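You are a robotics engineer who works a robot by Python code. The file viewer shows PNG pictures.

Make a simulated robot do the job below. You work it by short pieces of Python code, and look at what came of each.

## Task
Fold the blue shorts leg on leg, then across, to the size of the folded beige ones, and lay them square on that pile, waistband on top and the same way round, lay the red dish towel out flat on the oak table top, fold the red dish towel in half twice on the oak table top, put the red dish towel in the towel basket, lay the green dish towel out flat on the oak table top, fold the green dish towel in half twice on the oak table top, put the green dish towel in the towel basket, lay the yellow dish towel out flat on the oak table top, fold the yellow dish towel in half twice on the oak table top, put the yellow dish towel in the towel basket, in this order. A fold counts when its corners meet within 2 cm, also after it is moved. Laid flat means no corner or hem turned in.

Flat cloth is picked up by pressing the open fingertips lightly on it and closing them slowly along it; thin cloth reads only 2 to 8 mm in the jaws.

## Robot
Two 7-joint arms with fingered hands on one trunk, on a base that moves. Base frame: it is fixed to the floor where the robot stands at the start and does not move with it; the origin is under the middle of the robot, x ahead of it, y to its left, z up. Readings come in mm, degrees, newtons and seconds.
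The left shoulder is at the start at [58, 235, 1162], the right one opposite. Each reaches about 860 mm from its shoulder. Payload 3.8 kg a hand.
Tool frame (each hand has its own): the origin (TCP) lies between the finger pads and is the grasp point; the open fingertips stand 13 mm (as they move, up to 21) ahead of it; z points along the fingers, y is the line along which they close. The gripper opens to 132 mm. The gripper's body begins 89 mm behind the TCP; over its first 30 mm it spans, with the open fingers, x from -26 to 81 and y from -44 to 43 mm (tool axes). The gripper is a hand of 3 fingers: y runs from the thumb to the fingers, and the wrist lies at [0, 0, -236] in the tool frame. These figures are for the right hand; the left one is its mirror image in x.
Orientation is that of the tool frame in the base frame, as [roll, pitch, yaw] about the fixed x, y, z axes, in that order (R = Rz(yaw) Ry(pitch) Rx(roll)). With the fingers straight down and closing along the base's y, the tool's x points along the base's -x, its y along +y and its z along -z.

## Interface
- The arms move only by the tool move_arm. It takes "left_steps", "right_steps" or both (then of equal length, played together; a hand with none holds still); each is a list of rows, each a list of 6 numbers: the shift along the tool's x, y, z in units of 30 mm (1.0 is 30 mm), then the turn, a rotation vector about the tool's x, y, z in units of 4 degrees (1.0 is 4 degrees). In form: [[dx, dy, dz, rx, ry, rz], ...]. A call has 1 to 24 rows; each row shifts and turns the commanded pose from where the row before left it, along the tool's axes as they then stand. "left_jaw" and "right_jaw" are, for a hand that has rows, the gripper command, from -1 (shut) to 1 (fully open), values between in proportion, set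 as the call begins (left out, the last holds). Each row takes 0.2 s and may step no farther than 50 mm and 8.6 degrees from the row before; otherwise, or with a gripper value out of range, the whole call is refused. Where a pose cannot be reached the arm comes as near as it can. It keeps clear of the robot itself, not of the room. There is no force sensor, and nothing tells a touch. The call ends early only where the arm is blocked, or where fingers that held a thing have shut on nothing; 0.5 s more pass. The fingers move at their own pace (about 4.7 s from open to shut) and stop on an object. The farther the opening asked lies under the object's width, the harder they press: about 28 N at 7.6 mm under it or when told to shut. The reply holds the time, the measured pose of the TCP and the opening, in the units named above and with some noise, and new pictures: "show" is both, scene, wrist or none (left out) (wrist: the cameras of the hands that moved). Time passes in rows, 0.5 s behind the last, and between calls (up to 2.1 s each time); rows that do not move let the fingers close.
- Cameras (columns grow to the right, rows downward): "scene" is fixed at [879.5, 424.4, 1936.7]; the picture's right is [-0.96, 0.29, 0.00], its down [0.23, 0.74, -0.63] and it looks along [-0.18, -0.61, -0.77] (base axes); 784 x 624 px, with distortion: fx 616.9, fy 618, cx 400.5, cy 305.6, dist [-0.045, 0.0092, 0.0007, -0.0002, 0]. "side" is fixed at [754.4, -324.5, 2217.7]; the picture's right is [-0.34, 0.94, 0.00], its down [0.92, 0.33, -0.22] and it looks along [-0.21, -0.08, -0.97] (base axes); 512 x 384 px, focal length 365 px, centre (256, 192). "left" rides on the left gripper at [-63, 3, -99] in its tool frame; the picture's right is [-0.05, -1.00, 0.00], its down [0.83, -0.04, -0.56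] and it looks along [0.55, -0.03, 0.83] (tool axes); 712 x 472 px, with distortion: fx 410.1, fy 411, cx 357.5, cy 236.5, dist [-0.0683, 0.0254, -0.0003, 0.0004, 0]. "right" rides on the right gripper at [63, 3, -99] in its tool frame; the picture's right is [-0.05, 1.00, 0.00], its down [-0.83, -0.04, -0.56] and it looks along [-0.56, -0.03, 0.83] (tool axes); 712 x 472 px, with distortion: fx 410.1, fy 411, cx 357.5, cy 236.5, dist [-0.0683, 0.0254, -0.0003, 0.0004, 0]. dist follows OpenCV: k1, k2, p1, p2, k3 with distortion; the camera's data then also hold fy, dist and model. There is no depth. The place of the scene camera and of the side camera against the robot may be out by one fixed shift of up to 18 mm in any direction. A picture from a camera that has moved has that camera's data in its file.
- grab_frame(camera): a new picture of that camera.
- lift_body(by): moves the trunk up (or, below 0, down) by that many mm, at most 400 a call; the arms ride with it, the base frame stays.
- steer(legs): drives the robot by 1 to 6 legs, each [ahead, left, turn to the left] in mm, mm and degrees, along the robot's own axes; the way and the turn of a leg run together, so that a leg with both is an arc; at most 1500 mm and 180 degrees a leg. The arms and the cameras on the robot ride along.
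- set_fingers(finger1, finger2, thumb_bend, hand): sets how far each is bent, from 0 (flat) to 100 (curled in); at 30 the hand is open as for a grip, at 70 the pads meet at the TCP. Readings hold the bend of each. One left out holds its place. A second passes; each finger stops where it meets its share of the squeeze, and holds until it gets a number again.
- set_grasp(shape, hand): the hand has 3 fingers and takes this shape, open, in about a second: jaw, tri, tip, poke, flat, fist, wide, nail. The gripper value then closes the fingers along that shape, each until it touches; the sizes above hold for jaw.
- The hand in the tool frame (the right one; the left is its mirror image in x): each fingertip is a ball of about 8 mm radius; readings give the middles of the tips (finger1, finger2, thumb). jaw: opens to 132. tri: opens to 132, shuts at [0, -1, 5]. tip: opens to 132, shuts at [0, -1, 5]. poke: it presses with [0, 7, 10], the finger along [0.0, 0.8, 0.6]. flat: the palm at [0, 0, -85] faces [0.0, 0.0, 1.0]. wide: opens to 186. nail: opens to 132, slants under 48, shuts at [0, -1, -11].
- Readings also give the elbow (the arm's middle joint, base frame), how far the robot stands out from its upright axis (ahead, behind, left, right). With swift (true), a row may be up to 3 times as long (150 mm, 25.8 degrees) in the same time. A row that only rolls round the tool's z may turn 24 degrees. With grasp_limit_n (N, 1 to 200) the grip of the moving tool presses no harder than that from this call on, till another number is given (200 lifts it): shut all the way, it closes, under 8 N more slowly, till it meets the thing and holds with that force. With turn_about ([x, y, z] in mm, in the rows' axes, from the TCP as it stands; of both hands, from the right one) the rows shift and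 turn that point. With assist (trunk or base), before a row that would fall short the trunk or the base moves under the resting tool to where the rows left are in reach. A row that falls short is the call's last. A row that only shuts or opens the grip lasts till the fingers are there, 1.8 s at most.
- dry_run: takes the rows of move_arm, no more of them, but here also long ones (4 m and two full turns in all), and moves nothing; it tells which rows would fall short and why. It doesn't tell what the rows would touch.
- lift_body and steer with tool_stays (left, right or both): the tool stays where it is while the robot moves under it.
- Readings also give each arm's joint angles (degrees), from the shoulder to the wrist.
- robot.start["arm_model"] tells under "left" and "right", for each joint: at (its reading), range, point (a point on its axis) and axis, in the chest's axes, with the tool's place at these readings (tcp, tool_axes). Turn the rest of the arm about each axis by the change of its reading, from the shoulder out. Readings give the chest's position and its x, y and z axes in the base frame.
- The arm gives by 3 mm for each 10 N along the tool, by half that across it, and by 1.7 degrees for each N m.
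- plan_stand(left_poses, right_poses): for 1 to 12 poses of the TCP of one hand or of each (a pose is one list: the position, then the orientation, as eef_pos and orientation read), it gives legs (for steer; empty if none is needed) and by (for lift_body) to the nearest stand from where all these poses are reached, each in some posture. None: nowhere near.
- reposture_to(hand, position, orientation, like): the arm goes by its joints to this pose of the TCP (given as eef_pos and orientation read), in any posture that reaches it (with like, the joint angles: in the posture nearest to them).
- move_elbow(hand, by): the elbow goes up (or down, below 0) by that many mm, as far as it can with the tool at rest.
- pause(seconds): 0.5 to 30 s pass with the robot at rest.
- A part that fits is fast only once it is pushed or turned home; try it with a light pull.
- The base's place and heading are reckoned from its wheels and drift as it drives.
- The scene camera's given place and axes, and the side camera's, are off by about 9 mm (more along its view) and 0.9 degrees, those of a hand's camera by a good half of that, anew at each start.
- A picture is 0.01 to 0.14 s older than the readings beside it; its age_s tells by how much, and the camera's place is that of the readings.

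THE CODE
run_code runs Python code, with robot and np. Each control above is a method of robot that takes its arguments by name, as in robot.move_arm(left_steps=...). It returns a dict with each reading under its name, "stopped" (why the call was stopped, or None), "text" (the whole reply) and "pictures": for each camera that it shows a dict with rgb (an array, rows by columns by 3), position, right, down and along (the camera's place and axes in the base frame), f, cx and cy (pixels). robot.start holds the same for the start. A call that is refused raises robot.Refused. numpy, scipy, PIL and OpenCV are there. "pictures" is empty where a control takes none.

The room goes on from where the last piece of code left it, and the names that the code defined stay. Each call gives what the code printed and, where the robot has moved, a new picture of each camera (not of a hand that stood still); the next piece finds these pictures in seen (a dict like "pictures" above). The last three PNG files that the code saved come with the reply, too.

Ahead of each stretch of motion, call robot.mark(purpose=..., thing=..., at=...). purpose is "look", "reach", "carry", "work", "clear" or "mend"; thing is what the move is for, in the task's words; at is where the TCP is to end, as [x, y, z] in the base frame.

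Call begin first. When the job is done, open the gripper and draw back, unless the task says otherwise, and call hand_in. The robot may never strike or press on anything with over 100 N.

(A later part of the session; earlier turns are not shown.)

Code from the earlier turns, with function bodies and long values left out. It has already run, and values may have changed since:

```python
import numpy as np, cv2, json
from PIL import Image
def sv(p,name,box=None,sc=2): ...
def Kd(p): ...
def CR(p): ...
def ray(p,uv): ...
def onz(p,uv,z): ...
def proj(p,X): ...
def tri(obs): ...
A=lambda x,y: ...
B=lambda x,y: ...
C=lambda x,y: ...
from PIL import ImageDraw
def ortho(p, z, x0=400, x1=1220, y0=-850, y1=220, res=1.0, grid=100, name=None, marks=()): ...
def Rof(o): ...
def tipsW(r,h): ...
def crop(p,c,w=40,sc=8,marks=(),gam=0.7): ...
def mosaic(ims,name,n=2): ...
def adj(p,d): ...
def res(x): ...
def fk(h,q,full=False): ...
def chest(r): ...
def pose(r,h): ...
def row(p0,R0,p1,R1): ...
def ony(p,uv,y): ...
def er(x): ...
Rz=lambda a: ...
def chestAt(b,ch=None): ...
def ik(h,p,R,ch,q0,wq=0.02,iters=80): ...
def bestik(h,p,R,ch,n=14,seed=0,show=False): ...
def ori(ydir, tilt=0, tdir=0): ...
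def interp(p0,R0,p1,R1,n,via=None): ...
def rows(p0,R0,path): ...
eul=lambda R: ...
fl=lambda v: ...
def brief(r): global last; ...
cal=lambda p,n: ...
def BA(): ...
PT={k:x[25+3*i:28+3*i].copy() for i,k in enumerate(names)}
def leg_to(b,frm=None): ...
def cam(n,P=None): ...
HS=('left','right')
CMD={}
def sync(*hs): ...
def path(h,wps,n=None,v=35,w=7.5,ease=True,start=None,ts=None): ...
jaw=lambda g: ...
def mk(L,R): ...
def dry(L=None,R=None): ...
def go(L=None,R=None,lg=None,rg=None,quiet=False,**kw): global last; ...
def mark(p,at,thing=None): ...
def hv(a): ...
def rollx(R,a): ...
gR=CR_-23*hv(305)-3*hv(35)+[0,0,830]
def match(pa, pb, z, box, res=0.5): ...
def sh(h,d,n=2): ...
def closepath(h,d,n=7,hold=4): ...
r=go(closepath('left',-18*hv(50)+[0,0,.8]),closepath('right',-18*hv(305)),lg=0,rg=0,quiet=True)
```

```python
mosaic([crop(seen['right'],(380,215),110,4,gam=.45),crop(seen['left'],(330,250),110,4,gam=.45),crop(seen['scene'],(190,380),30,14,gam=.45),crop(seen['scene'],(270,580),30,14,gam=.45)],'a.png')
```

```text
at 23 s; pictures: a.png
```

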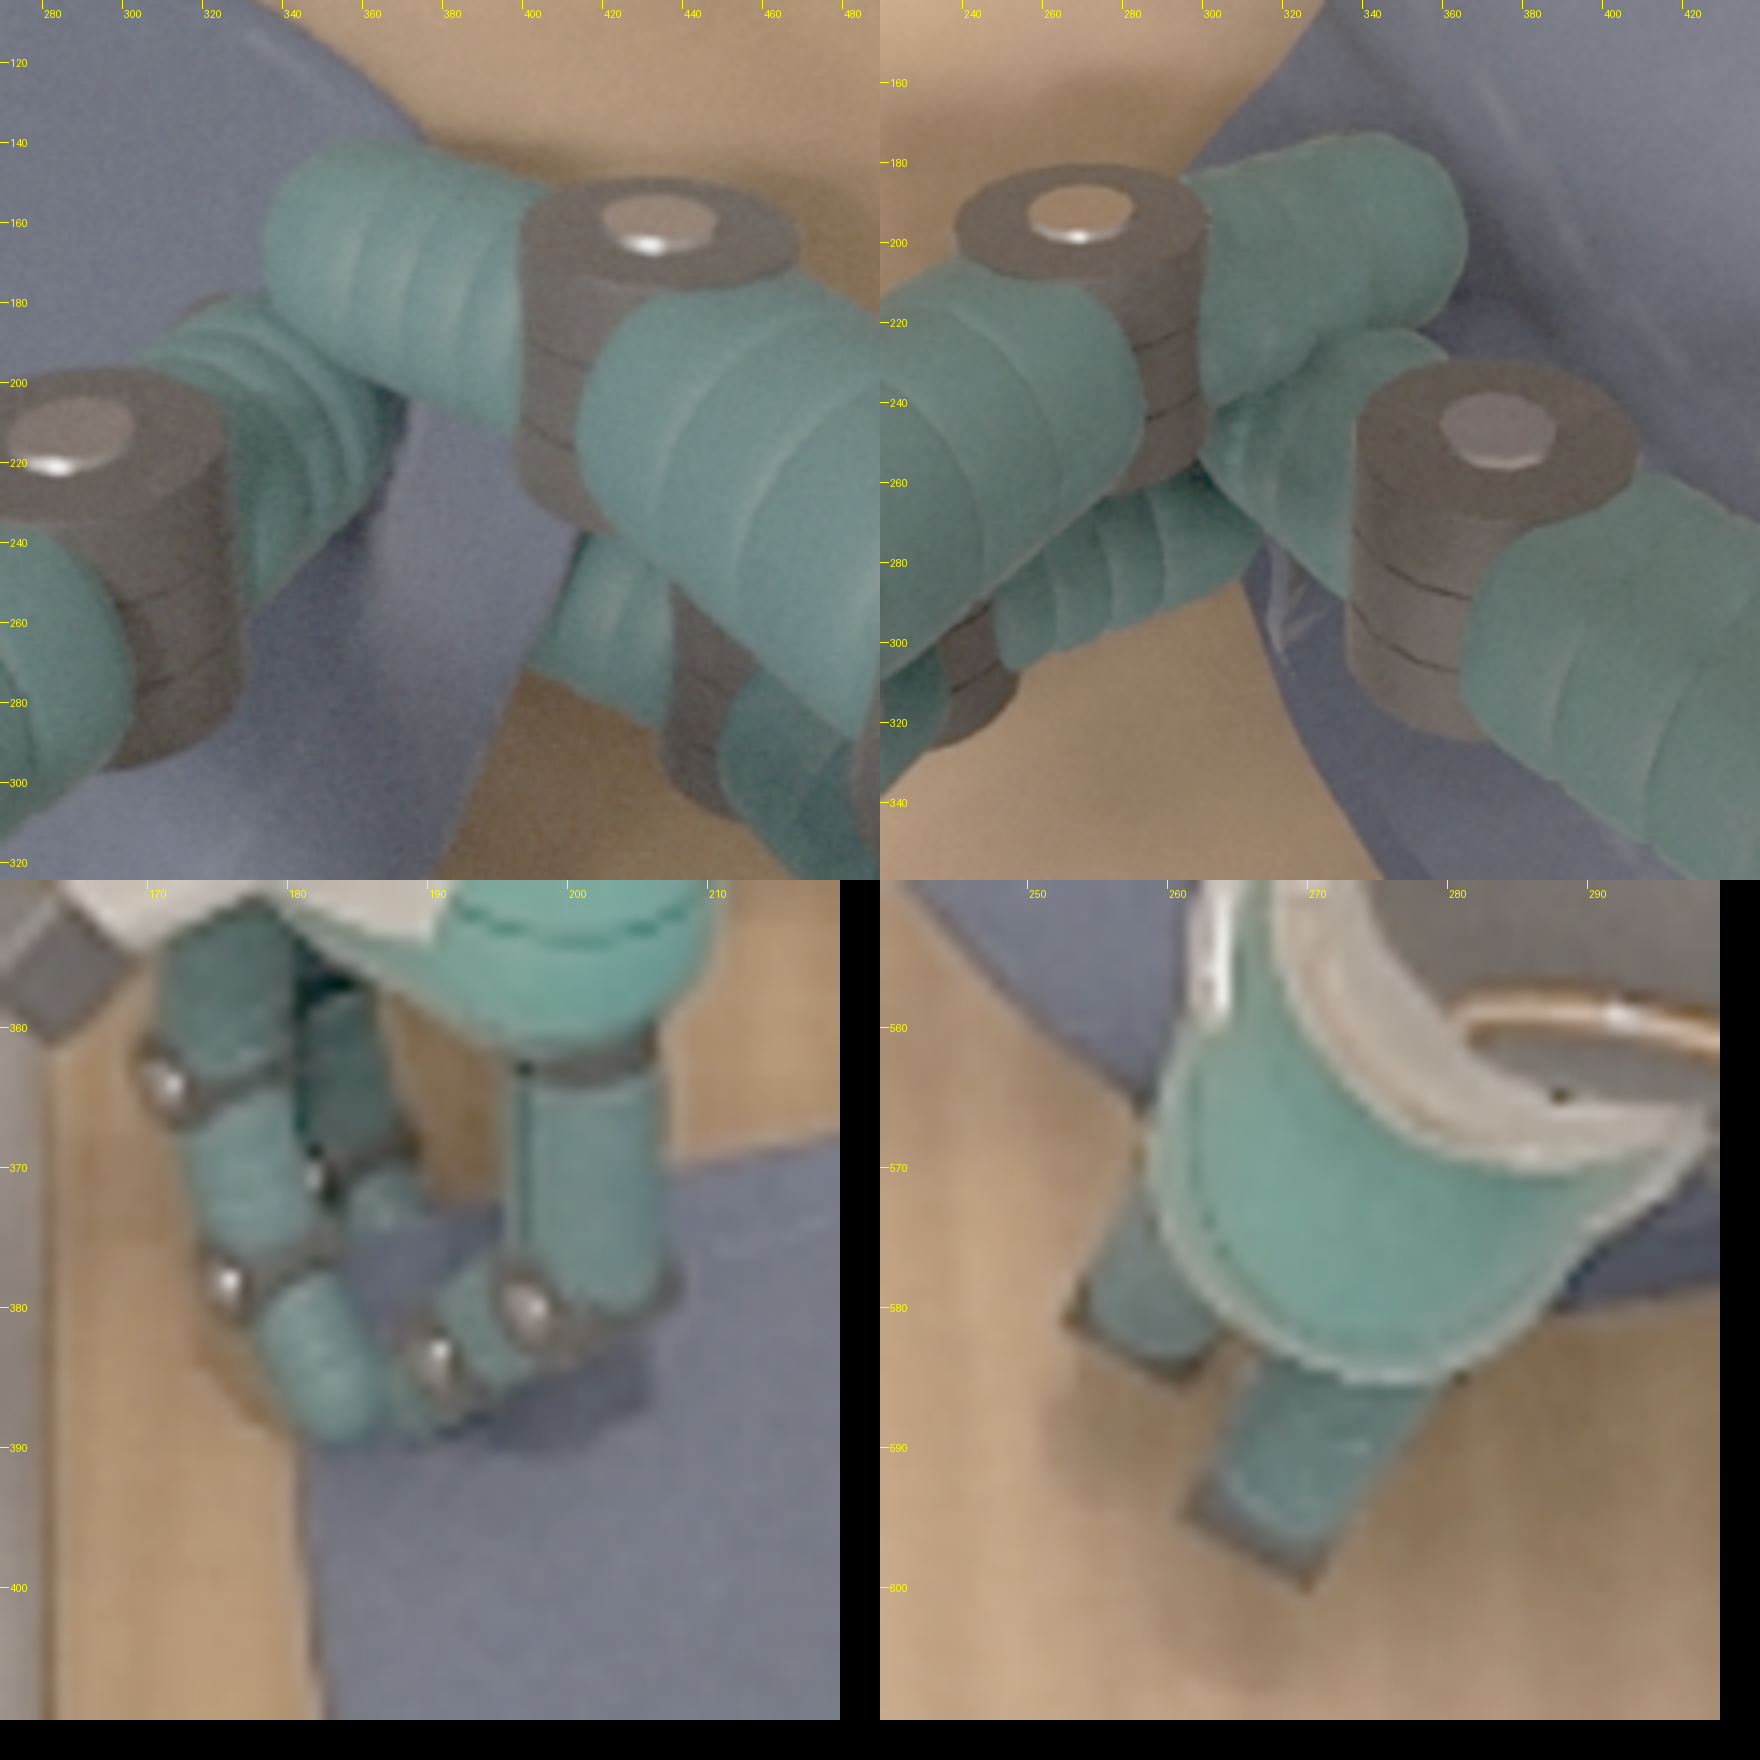

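```python
G0={h:CMD[h] for h in HS}
mark('work',CMD['right'][0]+[-10,0,40])
r=go(sh('left',[-8,0,35],5),sh('right',[-10,0,45],5),quiet=True)
print(r['left_fingertips'],r['right_fingertips'],r['left_bend'],r['right_bend'])
```

```text
err left [-0.6  0.3  0.7] [-0.1 -0.  -0.1] gap 0.0 tipz [850.9 846.1 851. ]
  err right [-0.6  0.2  0.7] [0.2 0.  0.1] gap 0.0 tipz [857.5 847.8 854.7]
[[-11.5, 0.9, 5.7], [12.2, 15.3, 3.1], [-0.4, 2.9, 1.8]] [[12.6, -1.7, 4.8], [-12.1, 5.1, 6.3], [0.4, -1.1, 3.3]] [72.0, 66.0, 70.0] [74.0, 71.0, 70.0]
at 24 s; pictures: scene, right, left, side
```

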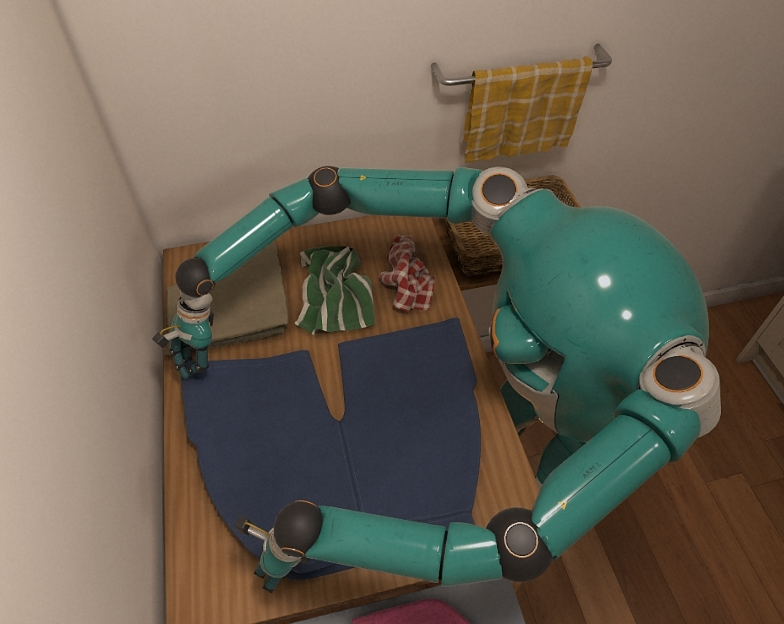

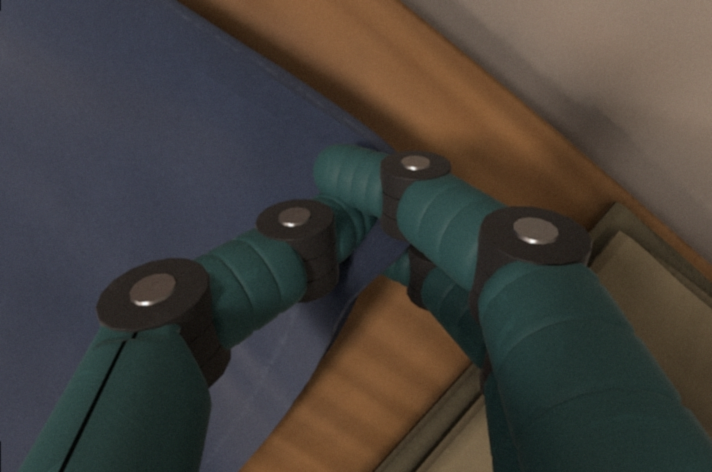

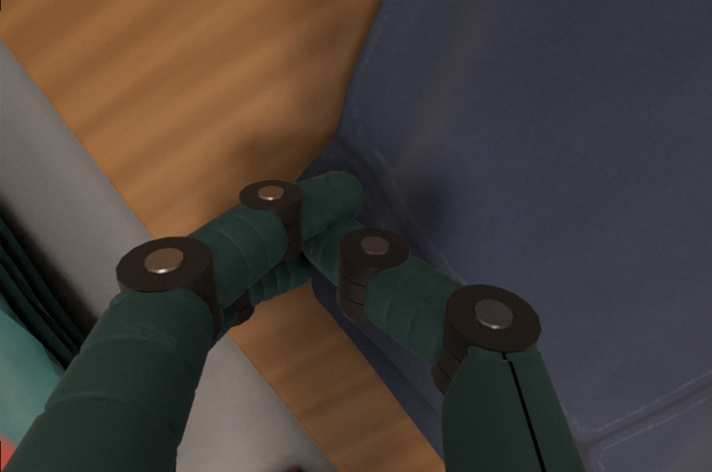

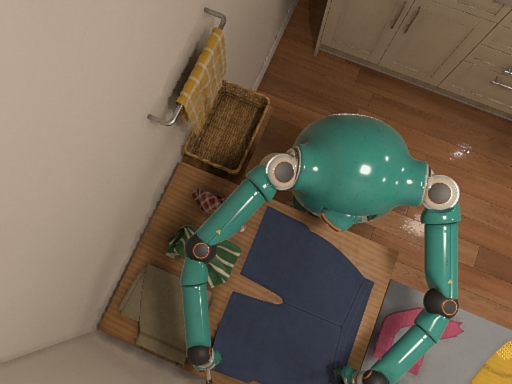

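```python
def chk(h,P,ch=None,q=None,every=3):
    ch=ch or chest(last);q=np.array(q if q is not None else last[h+'_joint angles'])
    for i,(p,R) in enumerate(P):
        q,e,el=ik(h,p,R,ch,q)
        if i%every==every-1 or i==len(P)-1 or e>1:print('  ',h,i,round(e),p.round(),q.round(),'el',el.round())
    return q
U=hv(-2.1);V=hv(87.9);Z=np.array([0,0,1.])
cR=G0['right'][0].copy();cL=G0['left'][0].copy();o=np.array([828,-195,0.])
rR=(cR-o)@U;rL=(cL-o)@U;cR-=rR*U;cL-=rL*U;print(rR,rL,cR,cL)
arc=lambda c,r_,a:c+r_*np.cos(np.radians(a))*U+r_*np.sin(np.radians(a))*Z
L=path('left',[(arc(cL,rL-4,35),ori(35,17,-30)),(arc(cL,rL-12,57),ori(18,15,-20))],n=12)
R=path('right',[(arc(cR,rR-8,35),ori(335,17,28)),(arc(cR,rR-22,57),ori(368,15,20))],n=12)
qL=chk('left',L);qR=chk('right',R)
# base motion that takes the hands to their mirror places
eL,eR=arc(cL,rL-12,123),arc(cR,rR-22,123)
a0=L[-1][0]-R[-1][0];a1=eL-eR;th=np.degrees(np.arctan2(a1[1],a1[0])-np.arctan2(a0[1],a0[0]))
b=np.array(last['robot x, y, heading']);m0=(L[-1][0]+R[-1][0])/2;m1=(eL+eR)/2
nb=m1+Rz(th)@(np.r_[b[:2],m0[2]]-m0);b2=np.array([nb[0],nb[1],b[2]+th]);print(b2,leg_to(b2))
L2=path('left',[(arc(cL,rL-12,150),ori(-20,28,-30)),(cL-(rL-15)*U+18*Z,ori(-35,40,-35))],n=12,start=(eL,Rz(th)@L[-1][1]))
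R2=path('right',[(arc(cR,rR-22,150),ori(25,28,35)),(cR-(rR-15)*U+22*Z,ori(50,40,45))],n=12,start=(eR,Rz(th)@R[-1][1]))
chk('left',L2,chestAt(b2),qL);chk('right',R2,chestAt(b2),qR);
```

```text
288.4046678403583 171.1730286646853 [ 822.2 -352.8  812. ] [837.5  63.8 816.8]
   left 2 0 [990.  58. 885.] [  93.   35.  -65.   60.  -99.   72. -106.] el [ 659.  228. 1115.]
   left 5 0 [972.  59. 915.] [  95.   38.  -66.   67.  -98.   76. -110.] el [ 654.  243. 1133.]
   left 8 0 [949.  60. 938.] [  96.   42.  -66.   75.  -98.   79. -113.] el [ 647.  259. 1147.]
   left 11 0 [924.  61. 950.] [  97.   46.  -66.   83.  -98.   81. -116.] el [ 639.  274. 1156.]
   right 2 0 [1080. -362.  920.] [ 94.  67. -80.  64.  99. -64.  70.] el [ 741. -516. 1178.]
   right 5 0 [1049. -361.  976.] [ 99.  73. -79.  74.  98. -71.  58.] el [ 725. -536. 1209.]
   right 8 0 [1008. -360. 1015.] [103.  79. -78.  85.  98. -76.  47.] el [ 705. -557. 1230.]
   right 11 0 [ 967. -358. 1035.] [105.  84. -77.  95.  98. -79.  39.] el [ 685. -575. 1243.]
[148.3  32.8  -4.2] [-194.64116849356873, 184.56538411731958, -15.95132937251135]
   left 2 0 [727.  68. 933.] [  94.   50.  -67.   95. -104.   76. -116.] el [ 525.  377. 1147.]
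   left 5 0 [705.  69. 906.] [  90.   53.  -70.  106. -114.   70. -117.] el [ 513.  401. 1132.]
   left 8 0 [690.  69. 871.] [  84.   56.  -73.  113. -128.   62. -118.] el [ 499.  424. 1109.]
   left 11 0 [681.  70. 835.] [  77.   57.  -75.  116. -143.   54. -120.] el [ 484.  439. 1081.]
   right 2 0 [ 639. -346. 1006.] [ 98.  94. -77. 107.  99. -67.  27.] el [ 292. -502. 1237.]
   right 5 0 [ 600. -345.  959.] [ 89. 103. -79. 116. 102. -50.   7.] el [ 243. -516. 1236.]
   right 8 0 [ 569. -343.  898.] [ 79. 107. -85. 120. 107. -30. -20.] el [ 219. -520. 1232.]
   right 11 0 [ 549. -343.  834.] [ 67. 103. -87. 116. 133. -16. -65.] el [ 227. -525. 1209.]
at 24 s; pictures: none, as the robot has not moved
```

```python
mark('work',eR)
r=go(L,R)
if not r['stopped']:
    r=robot.steer(legs=[leg_to(b2)]);brief(r);sync()
```

```text
t 27.2 stopped None base [354.2, -137.8, 11.8] chest [368.2, -136.3, 1148.5] trunk [-444.0, 37.0]
  left [923.8, 60.4, 950.2] [168.1, 9.5, 107.1] gap 0.0 q [  97.   46.  -66.   83.  -98.   81. -116.] el [ 638.  275. 1156.]
  right [965.9, -358.7, 1035.8] [165.2, -3.1, 98.4] gap 0.0 q [106.  85. -78.  96.  98. -79.  39.] el [ 684. -576. 1244.]
  err left [-0.3 -0.2 -0.1] [-0.3 -0.1  0.1] gap 0.0 tipz [946.8 948.3 949.1]
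  err right [-1.3 -0.6  0.4] [ 0.  -0.1 -0. ] gap 0.0 tipz [1032.6 1030.4 1034. ]
t 29.6 stopped None base [138.8, 32.7, -3.3] chest [152.7, 28.5, 1148.3] trunk [-444.0, 38.0]
  left [740.5, 73.3, 949.7] [167.9, 9.0, 91.9] gap 0.0 q [  97.   46.  -66.   83.  -98.   81. -115.] el [ 521.  355. 1157.]
  right [672.5, -341.8, 1034.8] [165.3, -3.1, 83.2] gap 0.0 q [106.  84. -78.  96.  98. -79.  39.] el [ 342. -477. 1244.]
at 30 s; pictures: scene, right, left, side
```

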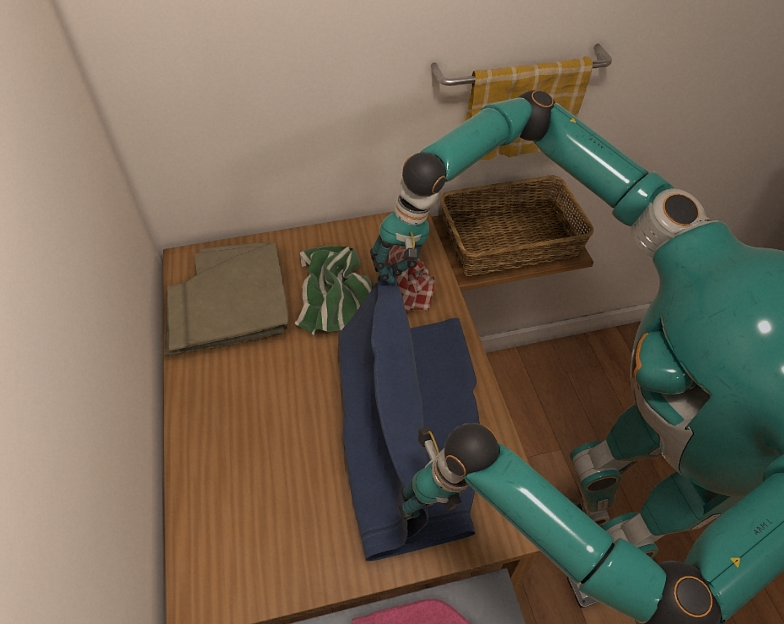

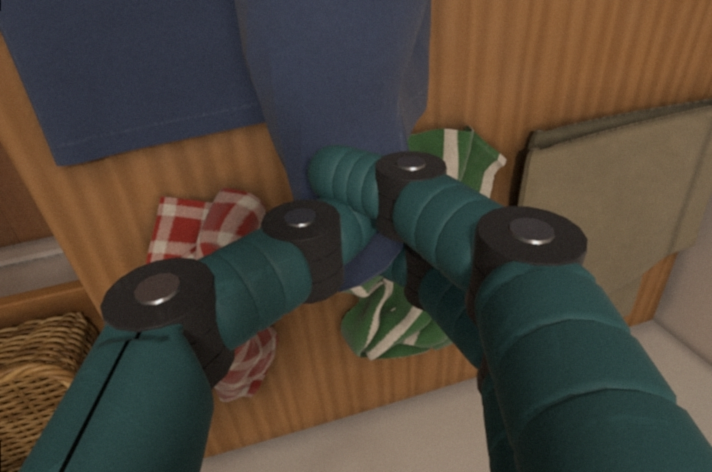

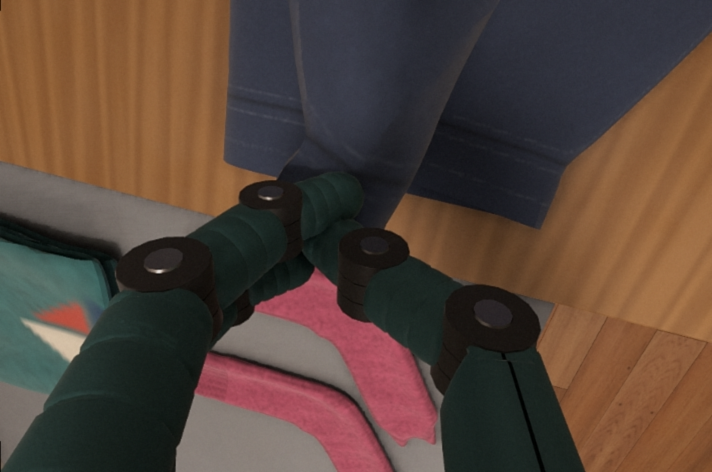

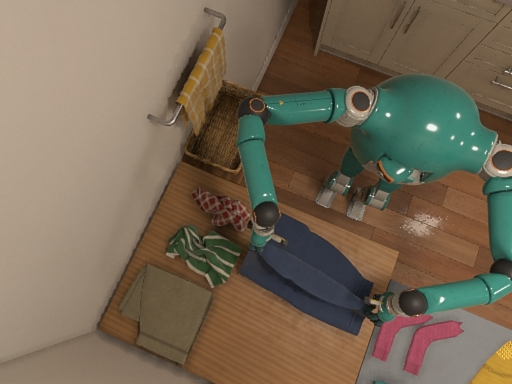

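```python
hN=onz(cam('right'),(57,166),803);wN=onz(cam('left'),(541,228),809);print(hN,PT['hemNo'],wN,PT['wN'])
sv(np.clip(255*(seen['scene']['rgb']/255.)**.55,0,255).astype('u1'),'a.png',(300,240,520,580),4)
sv(np.clip(255*(seen['side']['rgb']/255.)**.55,0,255).astype('u1'),'b.png',(220,190,410,350),6)
```

```text
[ 493.2 -360.5  803. ] [ 498.3 -367.1  807.1] [641.3 108.1 809. ] [634.2 103.8 806.7]
at 30 s; pictures: a.png, b.png
```

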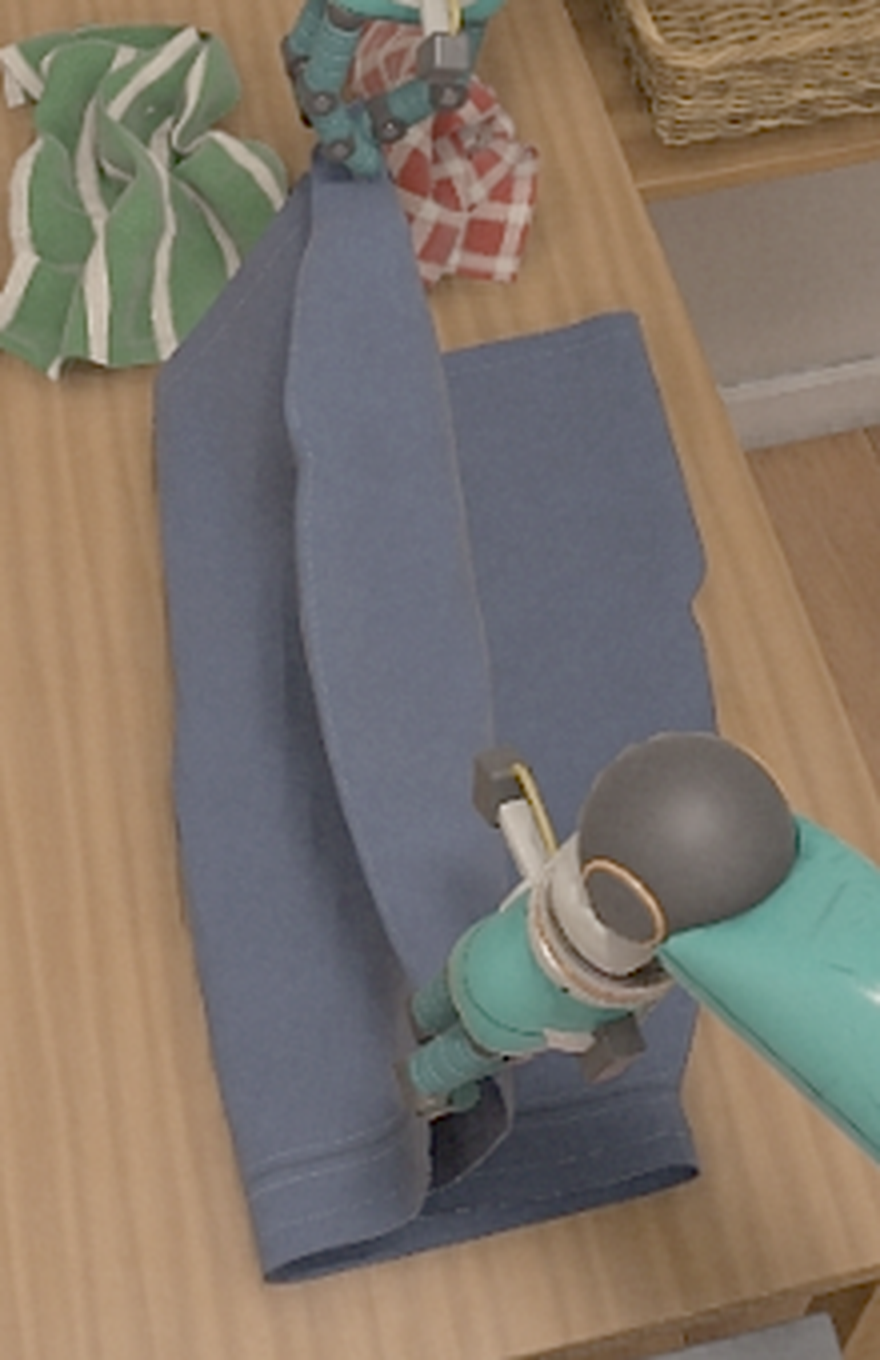

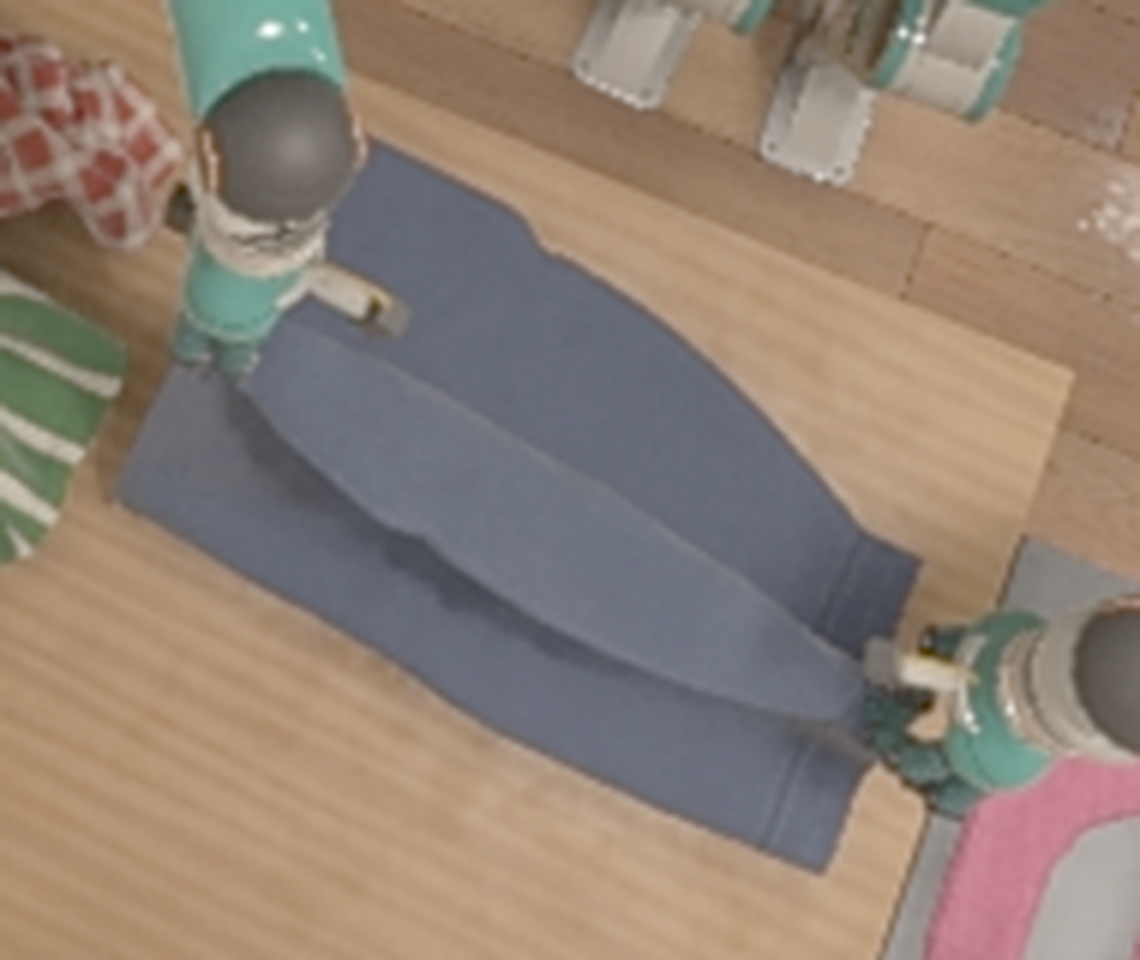

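```python
L=path('left',[([700,77,890],ori(-50,42,-30))],n=10)
R=path('right',[([585,-336,945],ori(50,42,30))],n=10)
if dry(L,R):
    mark('work',[530,-330,835]);r=go(L,R)
```

```text
every row is in reach
t 33.4 stopped None base [138.4, 33.1, -3.3] chest [151.5, 29.7, 1148.4] trunk [-444.0, 38.0]
  left [699.5, 78.1, 890.5] [139.7, -13.0, 44.7] gap 0.0 q [  85.   59.  -76.  116. -137.   56. -136.] el [ 479.  439. 1122.]
  right [584.2, -334.9, 945.8] [140.0, 13.3, 135.2] gap 0.0 q [ 82. 111. -84. 126.  96. -23. -22.] el [ 197. -520. 1245.]
  err left [-0.5  1.1  0.5] [-0.2  0.1 -0.2] gap 0.0 tipz [884.2 900.6 890.9]
  err right [-0.8  1.1  0.8] [-0.2  0.1  0. ] gap 0.0 tipz [938.9 947.5 944.7]
at 33 s; pictures: scene, right, left, side
```

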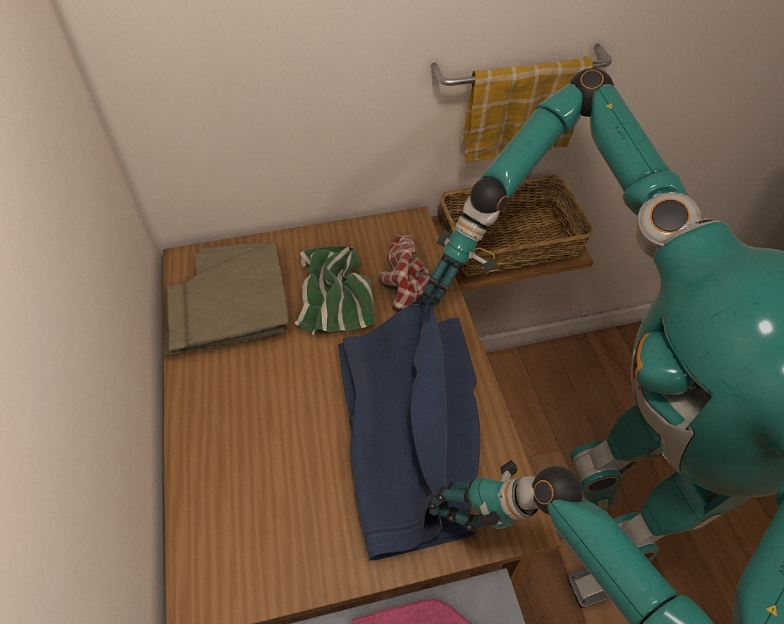

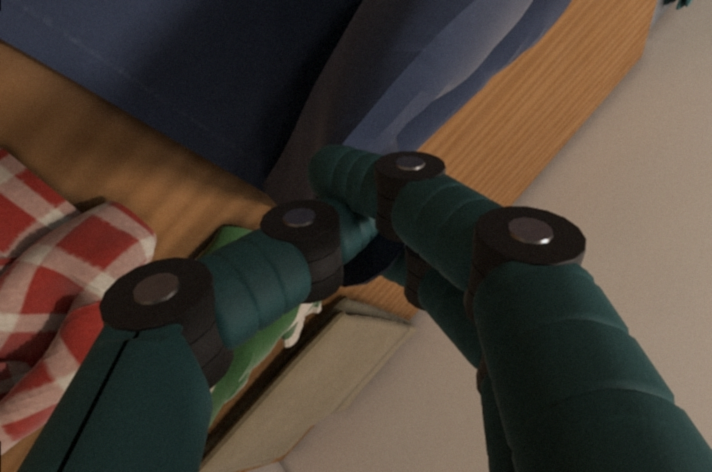

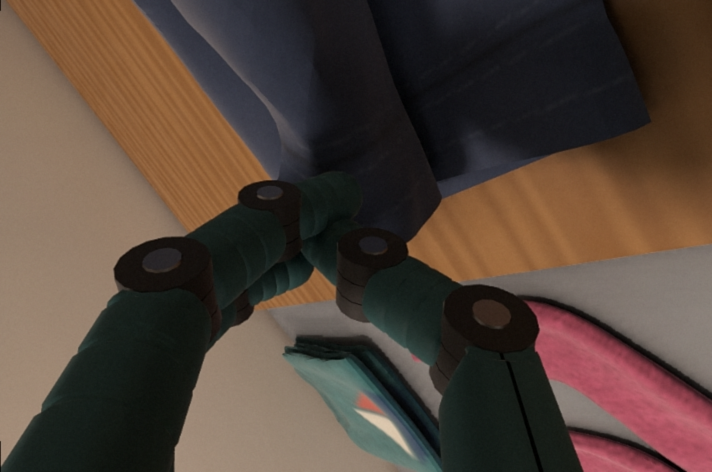

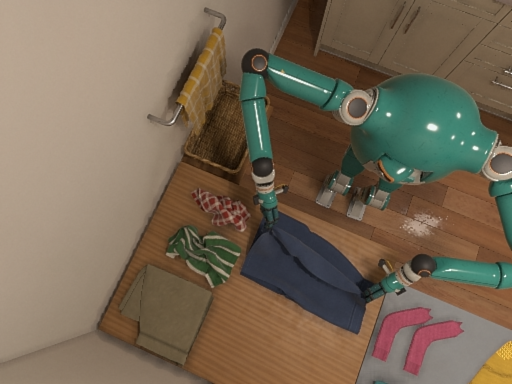

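```python
def zoom(n,box,sc,name,gam=.55,P=None):
    p=(P or seen)[n];im=Image.fromarray(np.clip(255*(p['rgb']/255.)**gam,0,255).astype('u1')).crop(box)
    im=im.resize((int(im.width*sc),int(im.height*sc)),Image.BICUBIC);D=ImageDraw.Draw(im)
    st=10 if sc>=7 else 20 if sc>=3 else 50
    for x in range((box[0]//st+1)*st,box[2],st):D.line([((x-box[0]+.5)*sc,0),((x-box[0]+.5)*sc,8)],fill='yellow');D.text(((x-box[0]+.5)*sc+2,8),str(x),fill='yellow')
    for y in range((box[1]//st+1)*st,box[3],st):D.line([(0,(y-box[1]+.5)*sc),(8,(y-box[1]+.5)*sc)],fill='yellow');D.text((10,(y-box[1]+.5)*sc-5),str(y),fill='yellow')
    if name:im.save(name)
    return im
zoom('scene',(310,260,520,580),4,'a.png');zoom('side',(220,190,410,350),6,'b.png');zoom('left',(100,0,712,330),2,'c.png',.4)
```

```text
at 33 s; pictures: a.png, b.png, c.png
```

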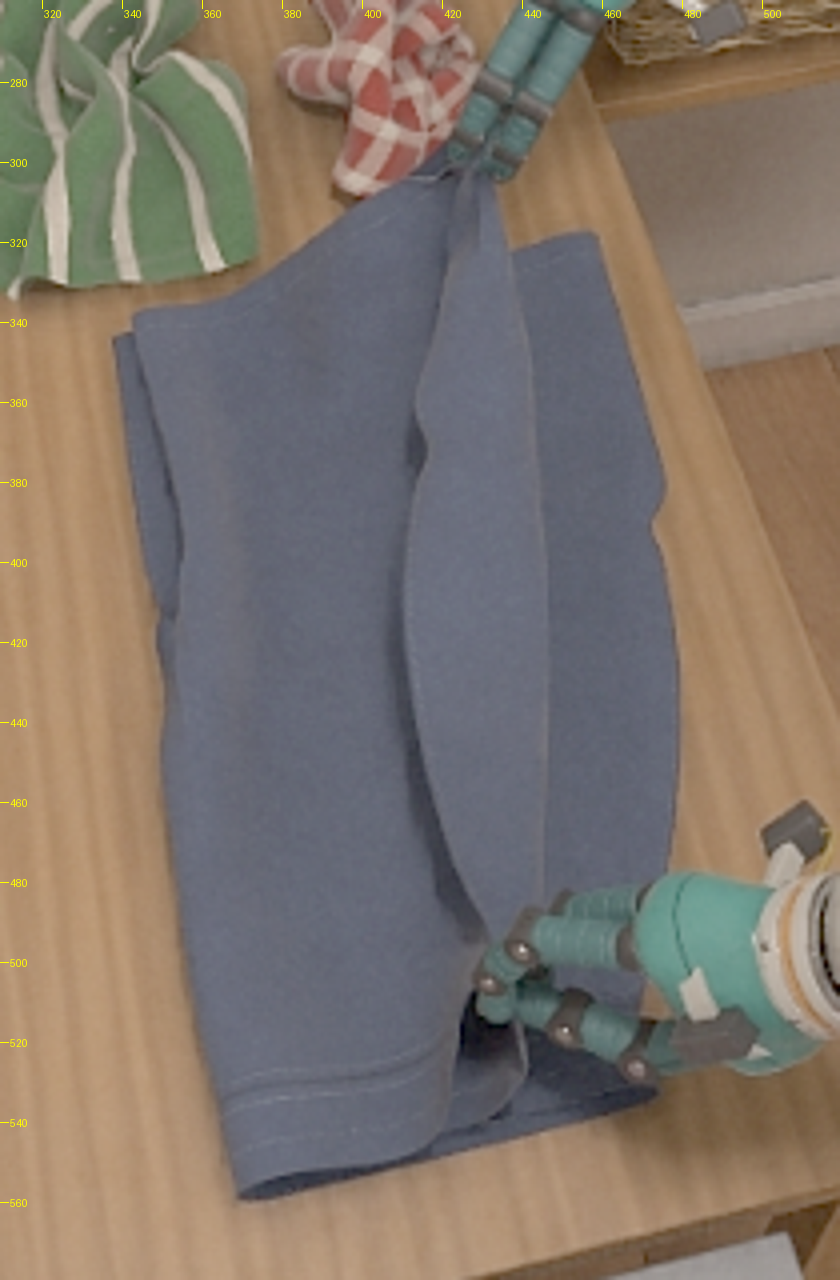

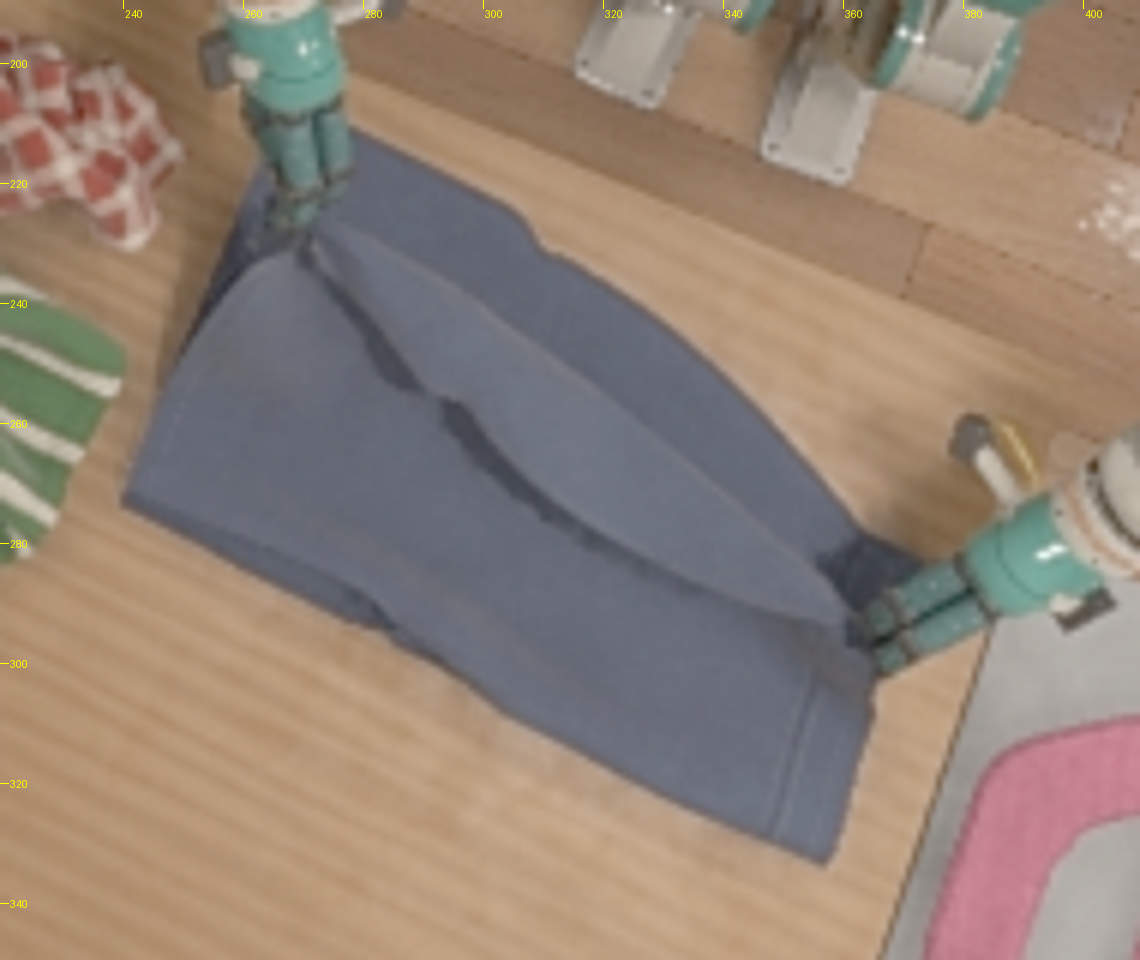

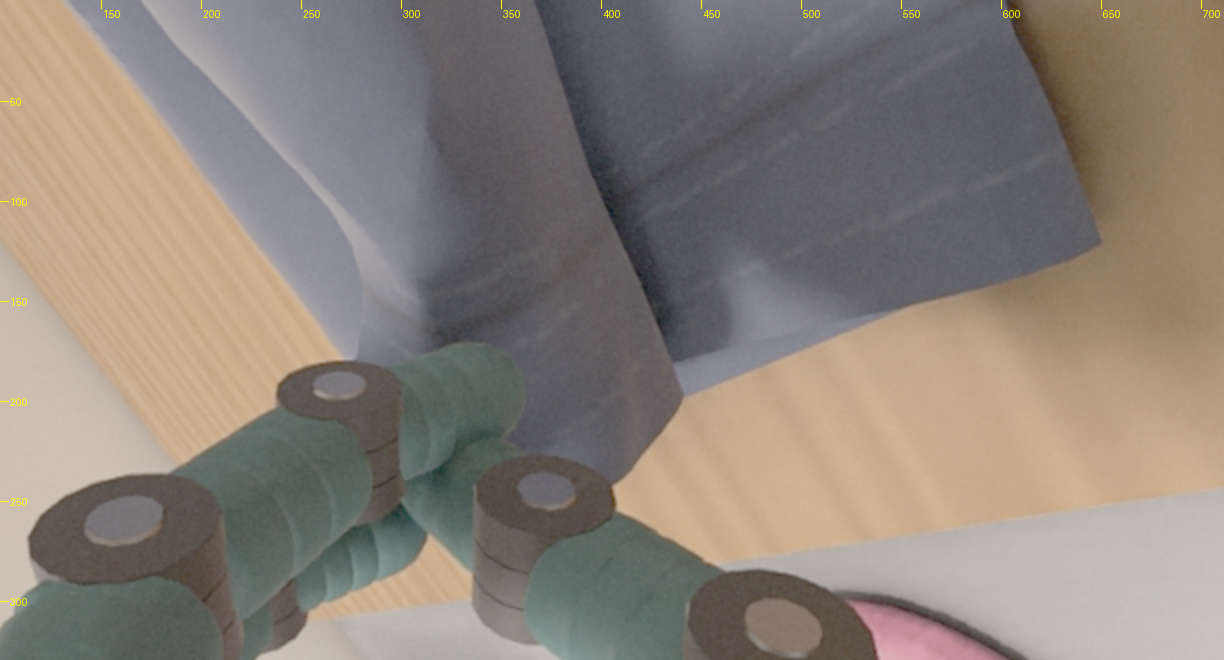

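```python
L=path('left',[([660,92,846],ori(-50,42,-25))],n=7)
R=path('right',[([548,-335,900],ori(50,40,25)),([522,-334,848],ori(50,36,22))],n=7)
if dry(L,R):
    r=go(L,R)
    zoom('scene',(310,260,520,580),4,'a.png');zoom('side',(220,190,410,350),6,'b.png')
```

```text
every row is in reach
t 35.3 stopped None base [138.4, 33.1, -3.3] chest [151.4, 29.7, 1148.4] trunk [-444.0, 38.0]
  left [659.6, 92.5, 846.5] [140.8, -16.2, 45.7] gap 0.0 q [  79.   59.  -79.  122. -150.   62. -129.] el [ 469.  447. 1092.]
  right [521.4, -333.2, 848.9] [147.1, 16.1, 135.3] gap 0.0 q [ 70. 108. -89. 134.  40. -22.  24.] el [ 205. -524. 1228.]
  err left [-0.4  0.5  0.5] [-0.2  0.2 -0.2] gap 0.0 tipz [839.6 856.9 846.8]
  err right [-0.6  0.8  0.9] [ 0.1 -0.2  0.1] gap 0.0 tipz [841.5 850.2 847.7]
at 35 s; pictures: scene, right, left, side, a.png, b.png
```

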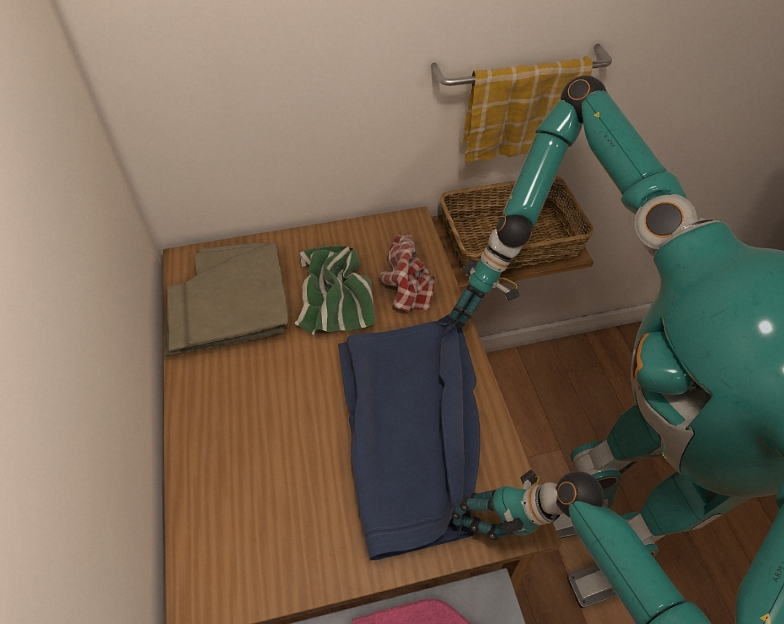

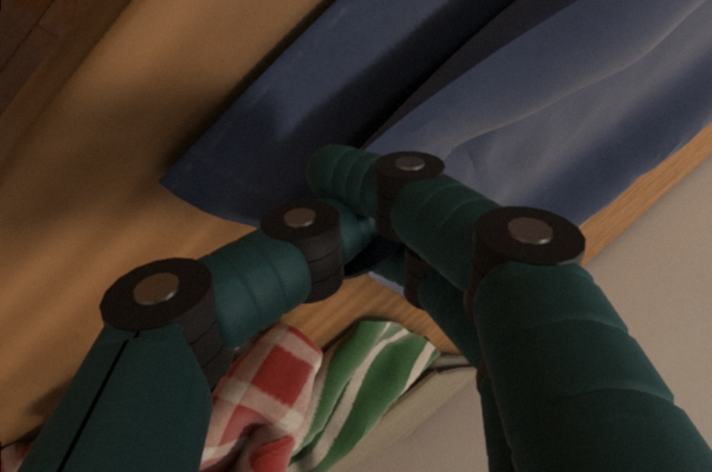

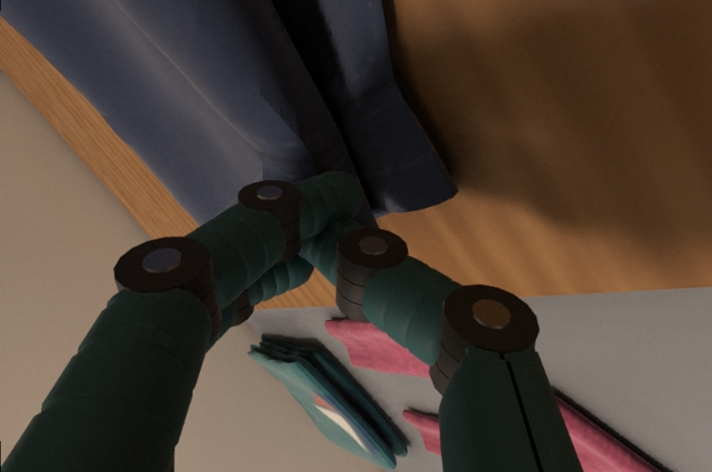

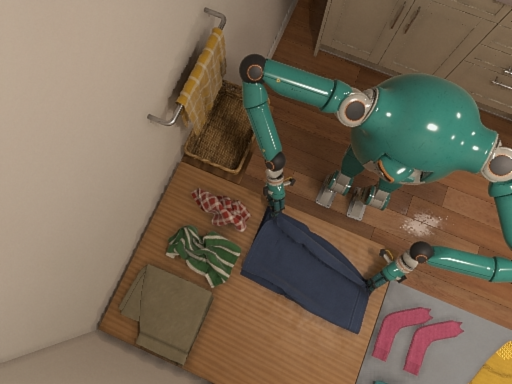

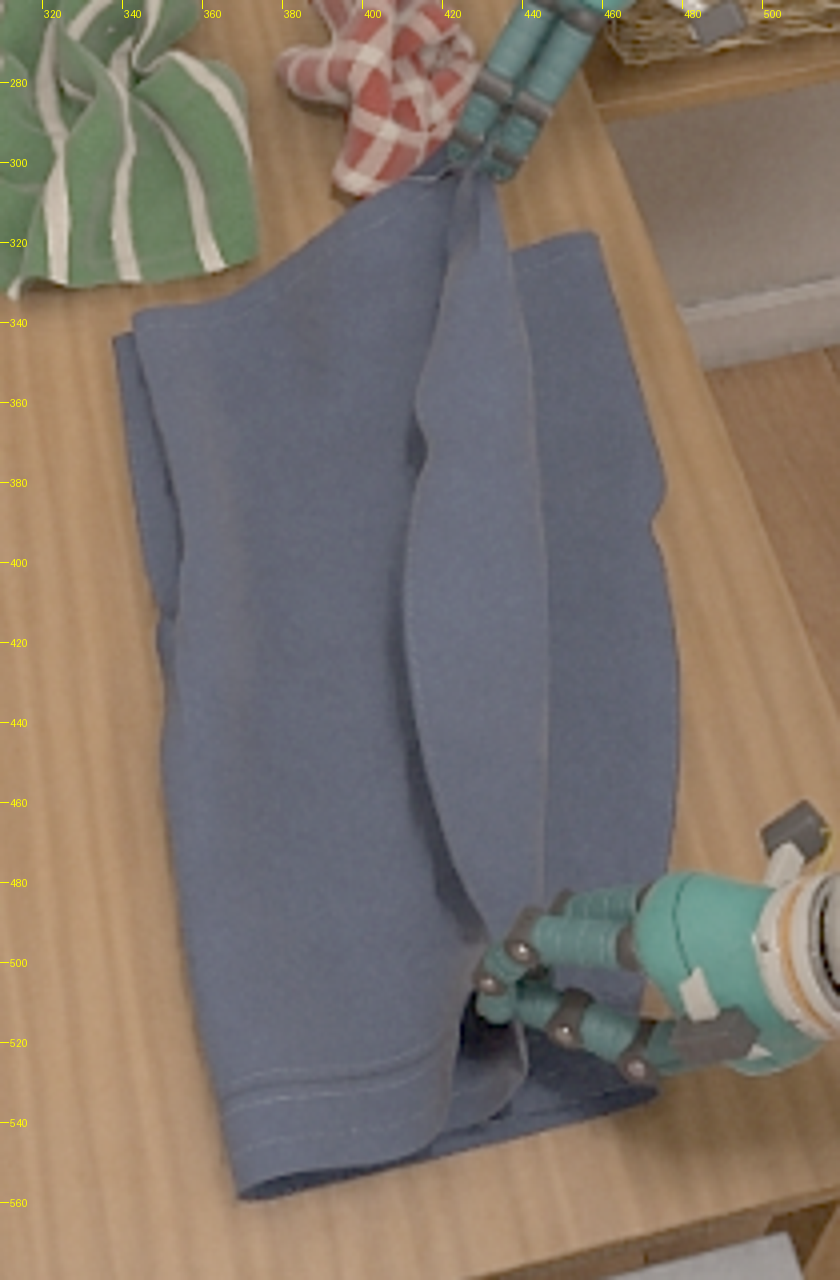

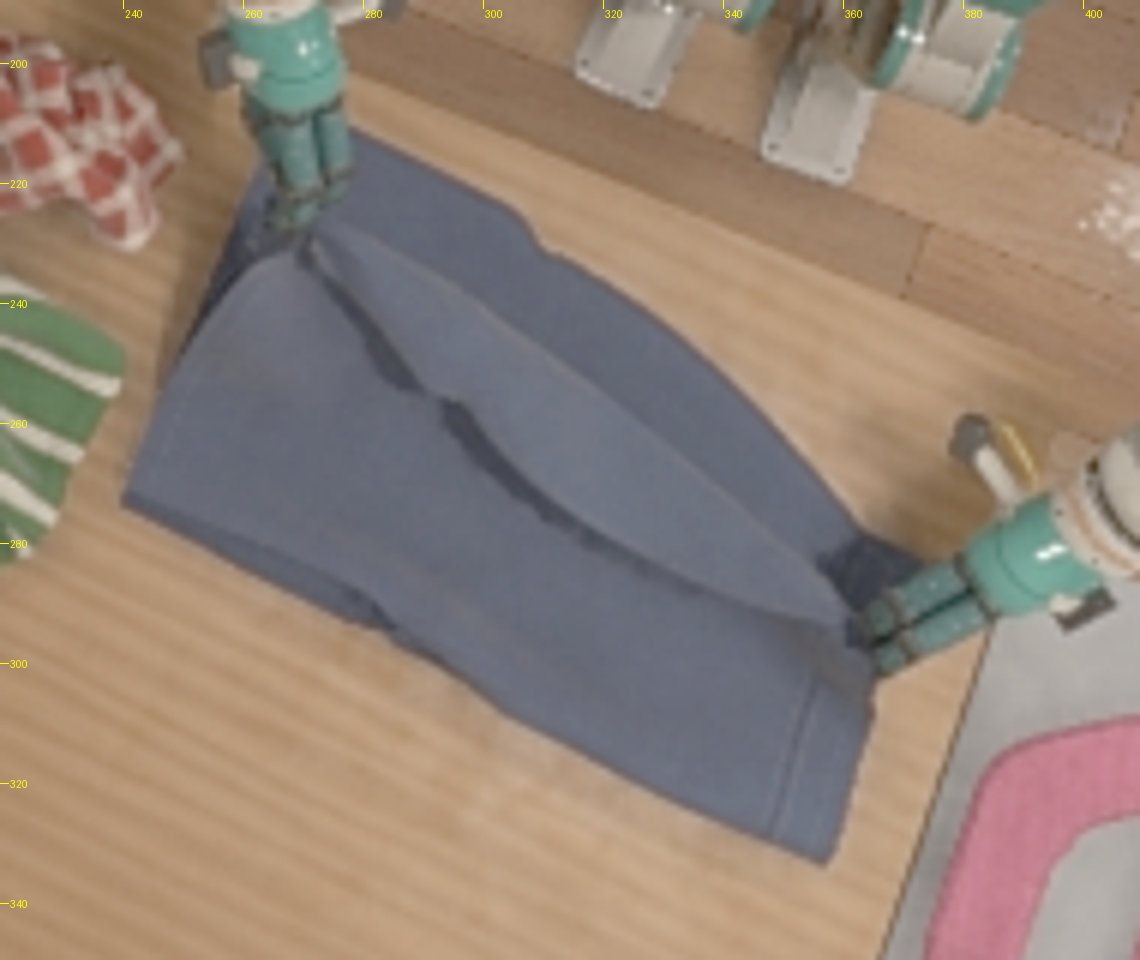

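```python
zoom('scene',(320,280,510,580),4.5,'a.png');zoom('side',(230,190,400,340),7,'b.png')
ortho(cam('side'),812,440,900,-420,160,.5,50,'c.png');
```

```text
at 35 s; pictures: a.png, b.png, c.png
```

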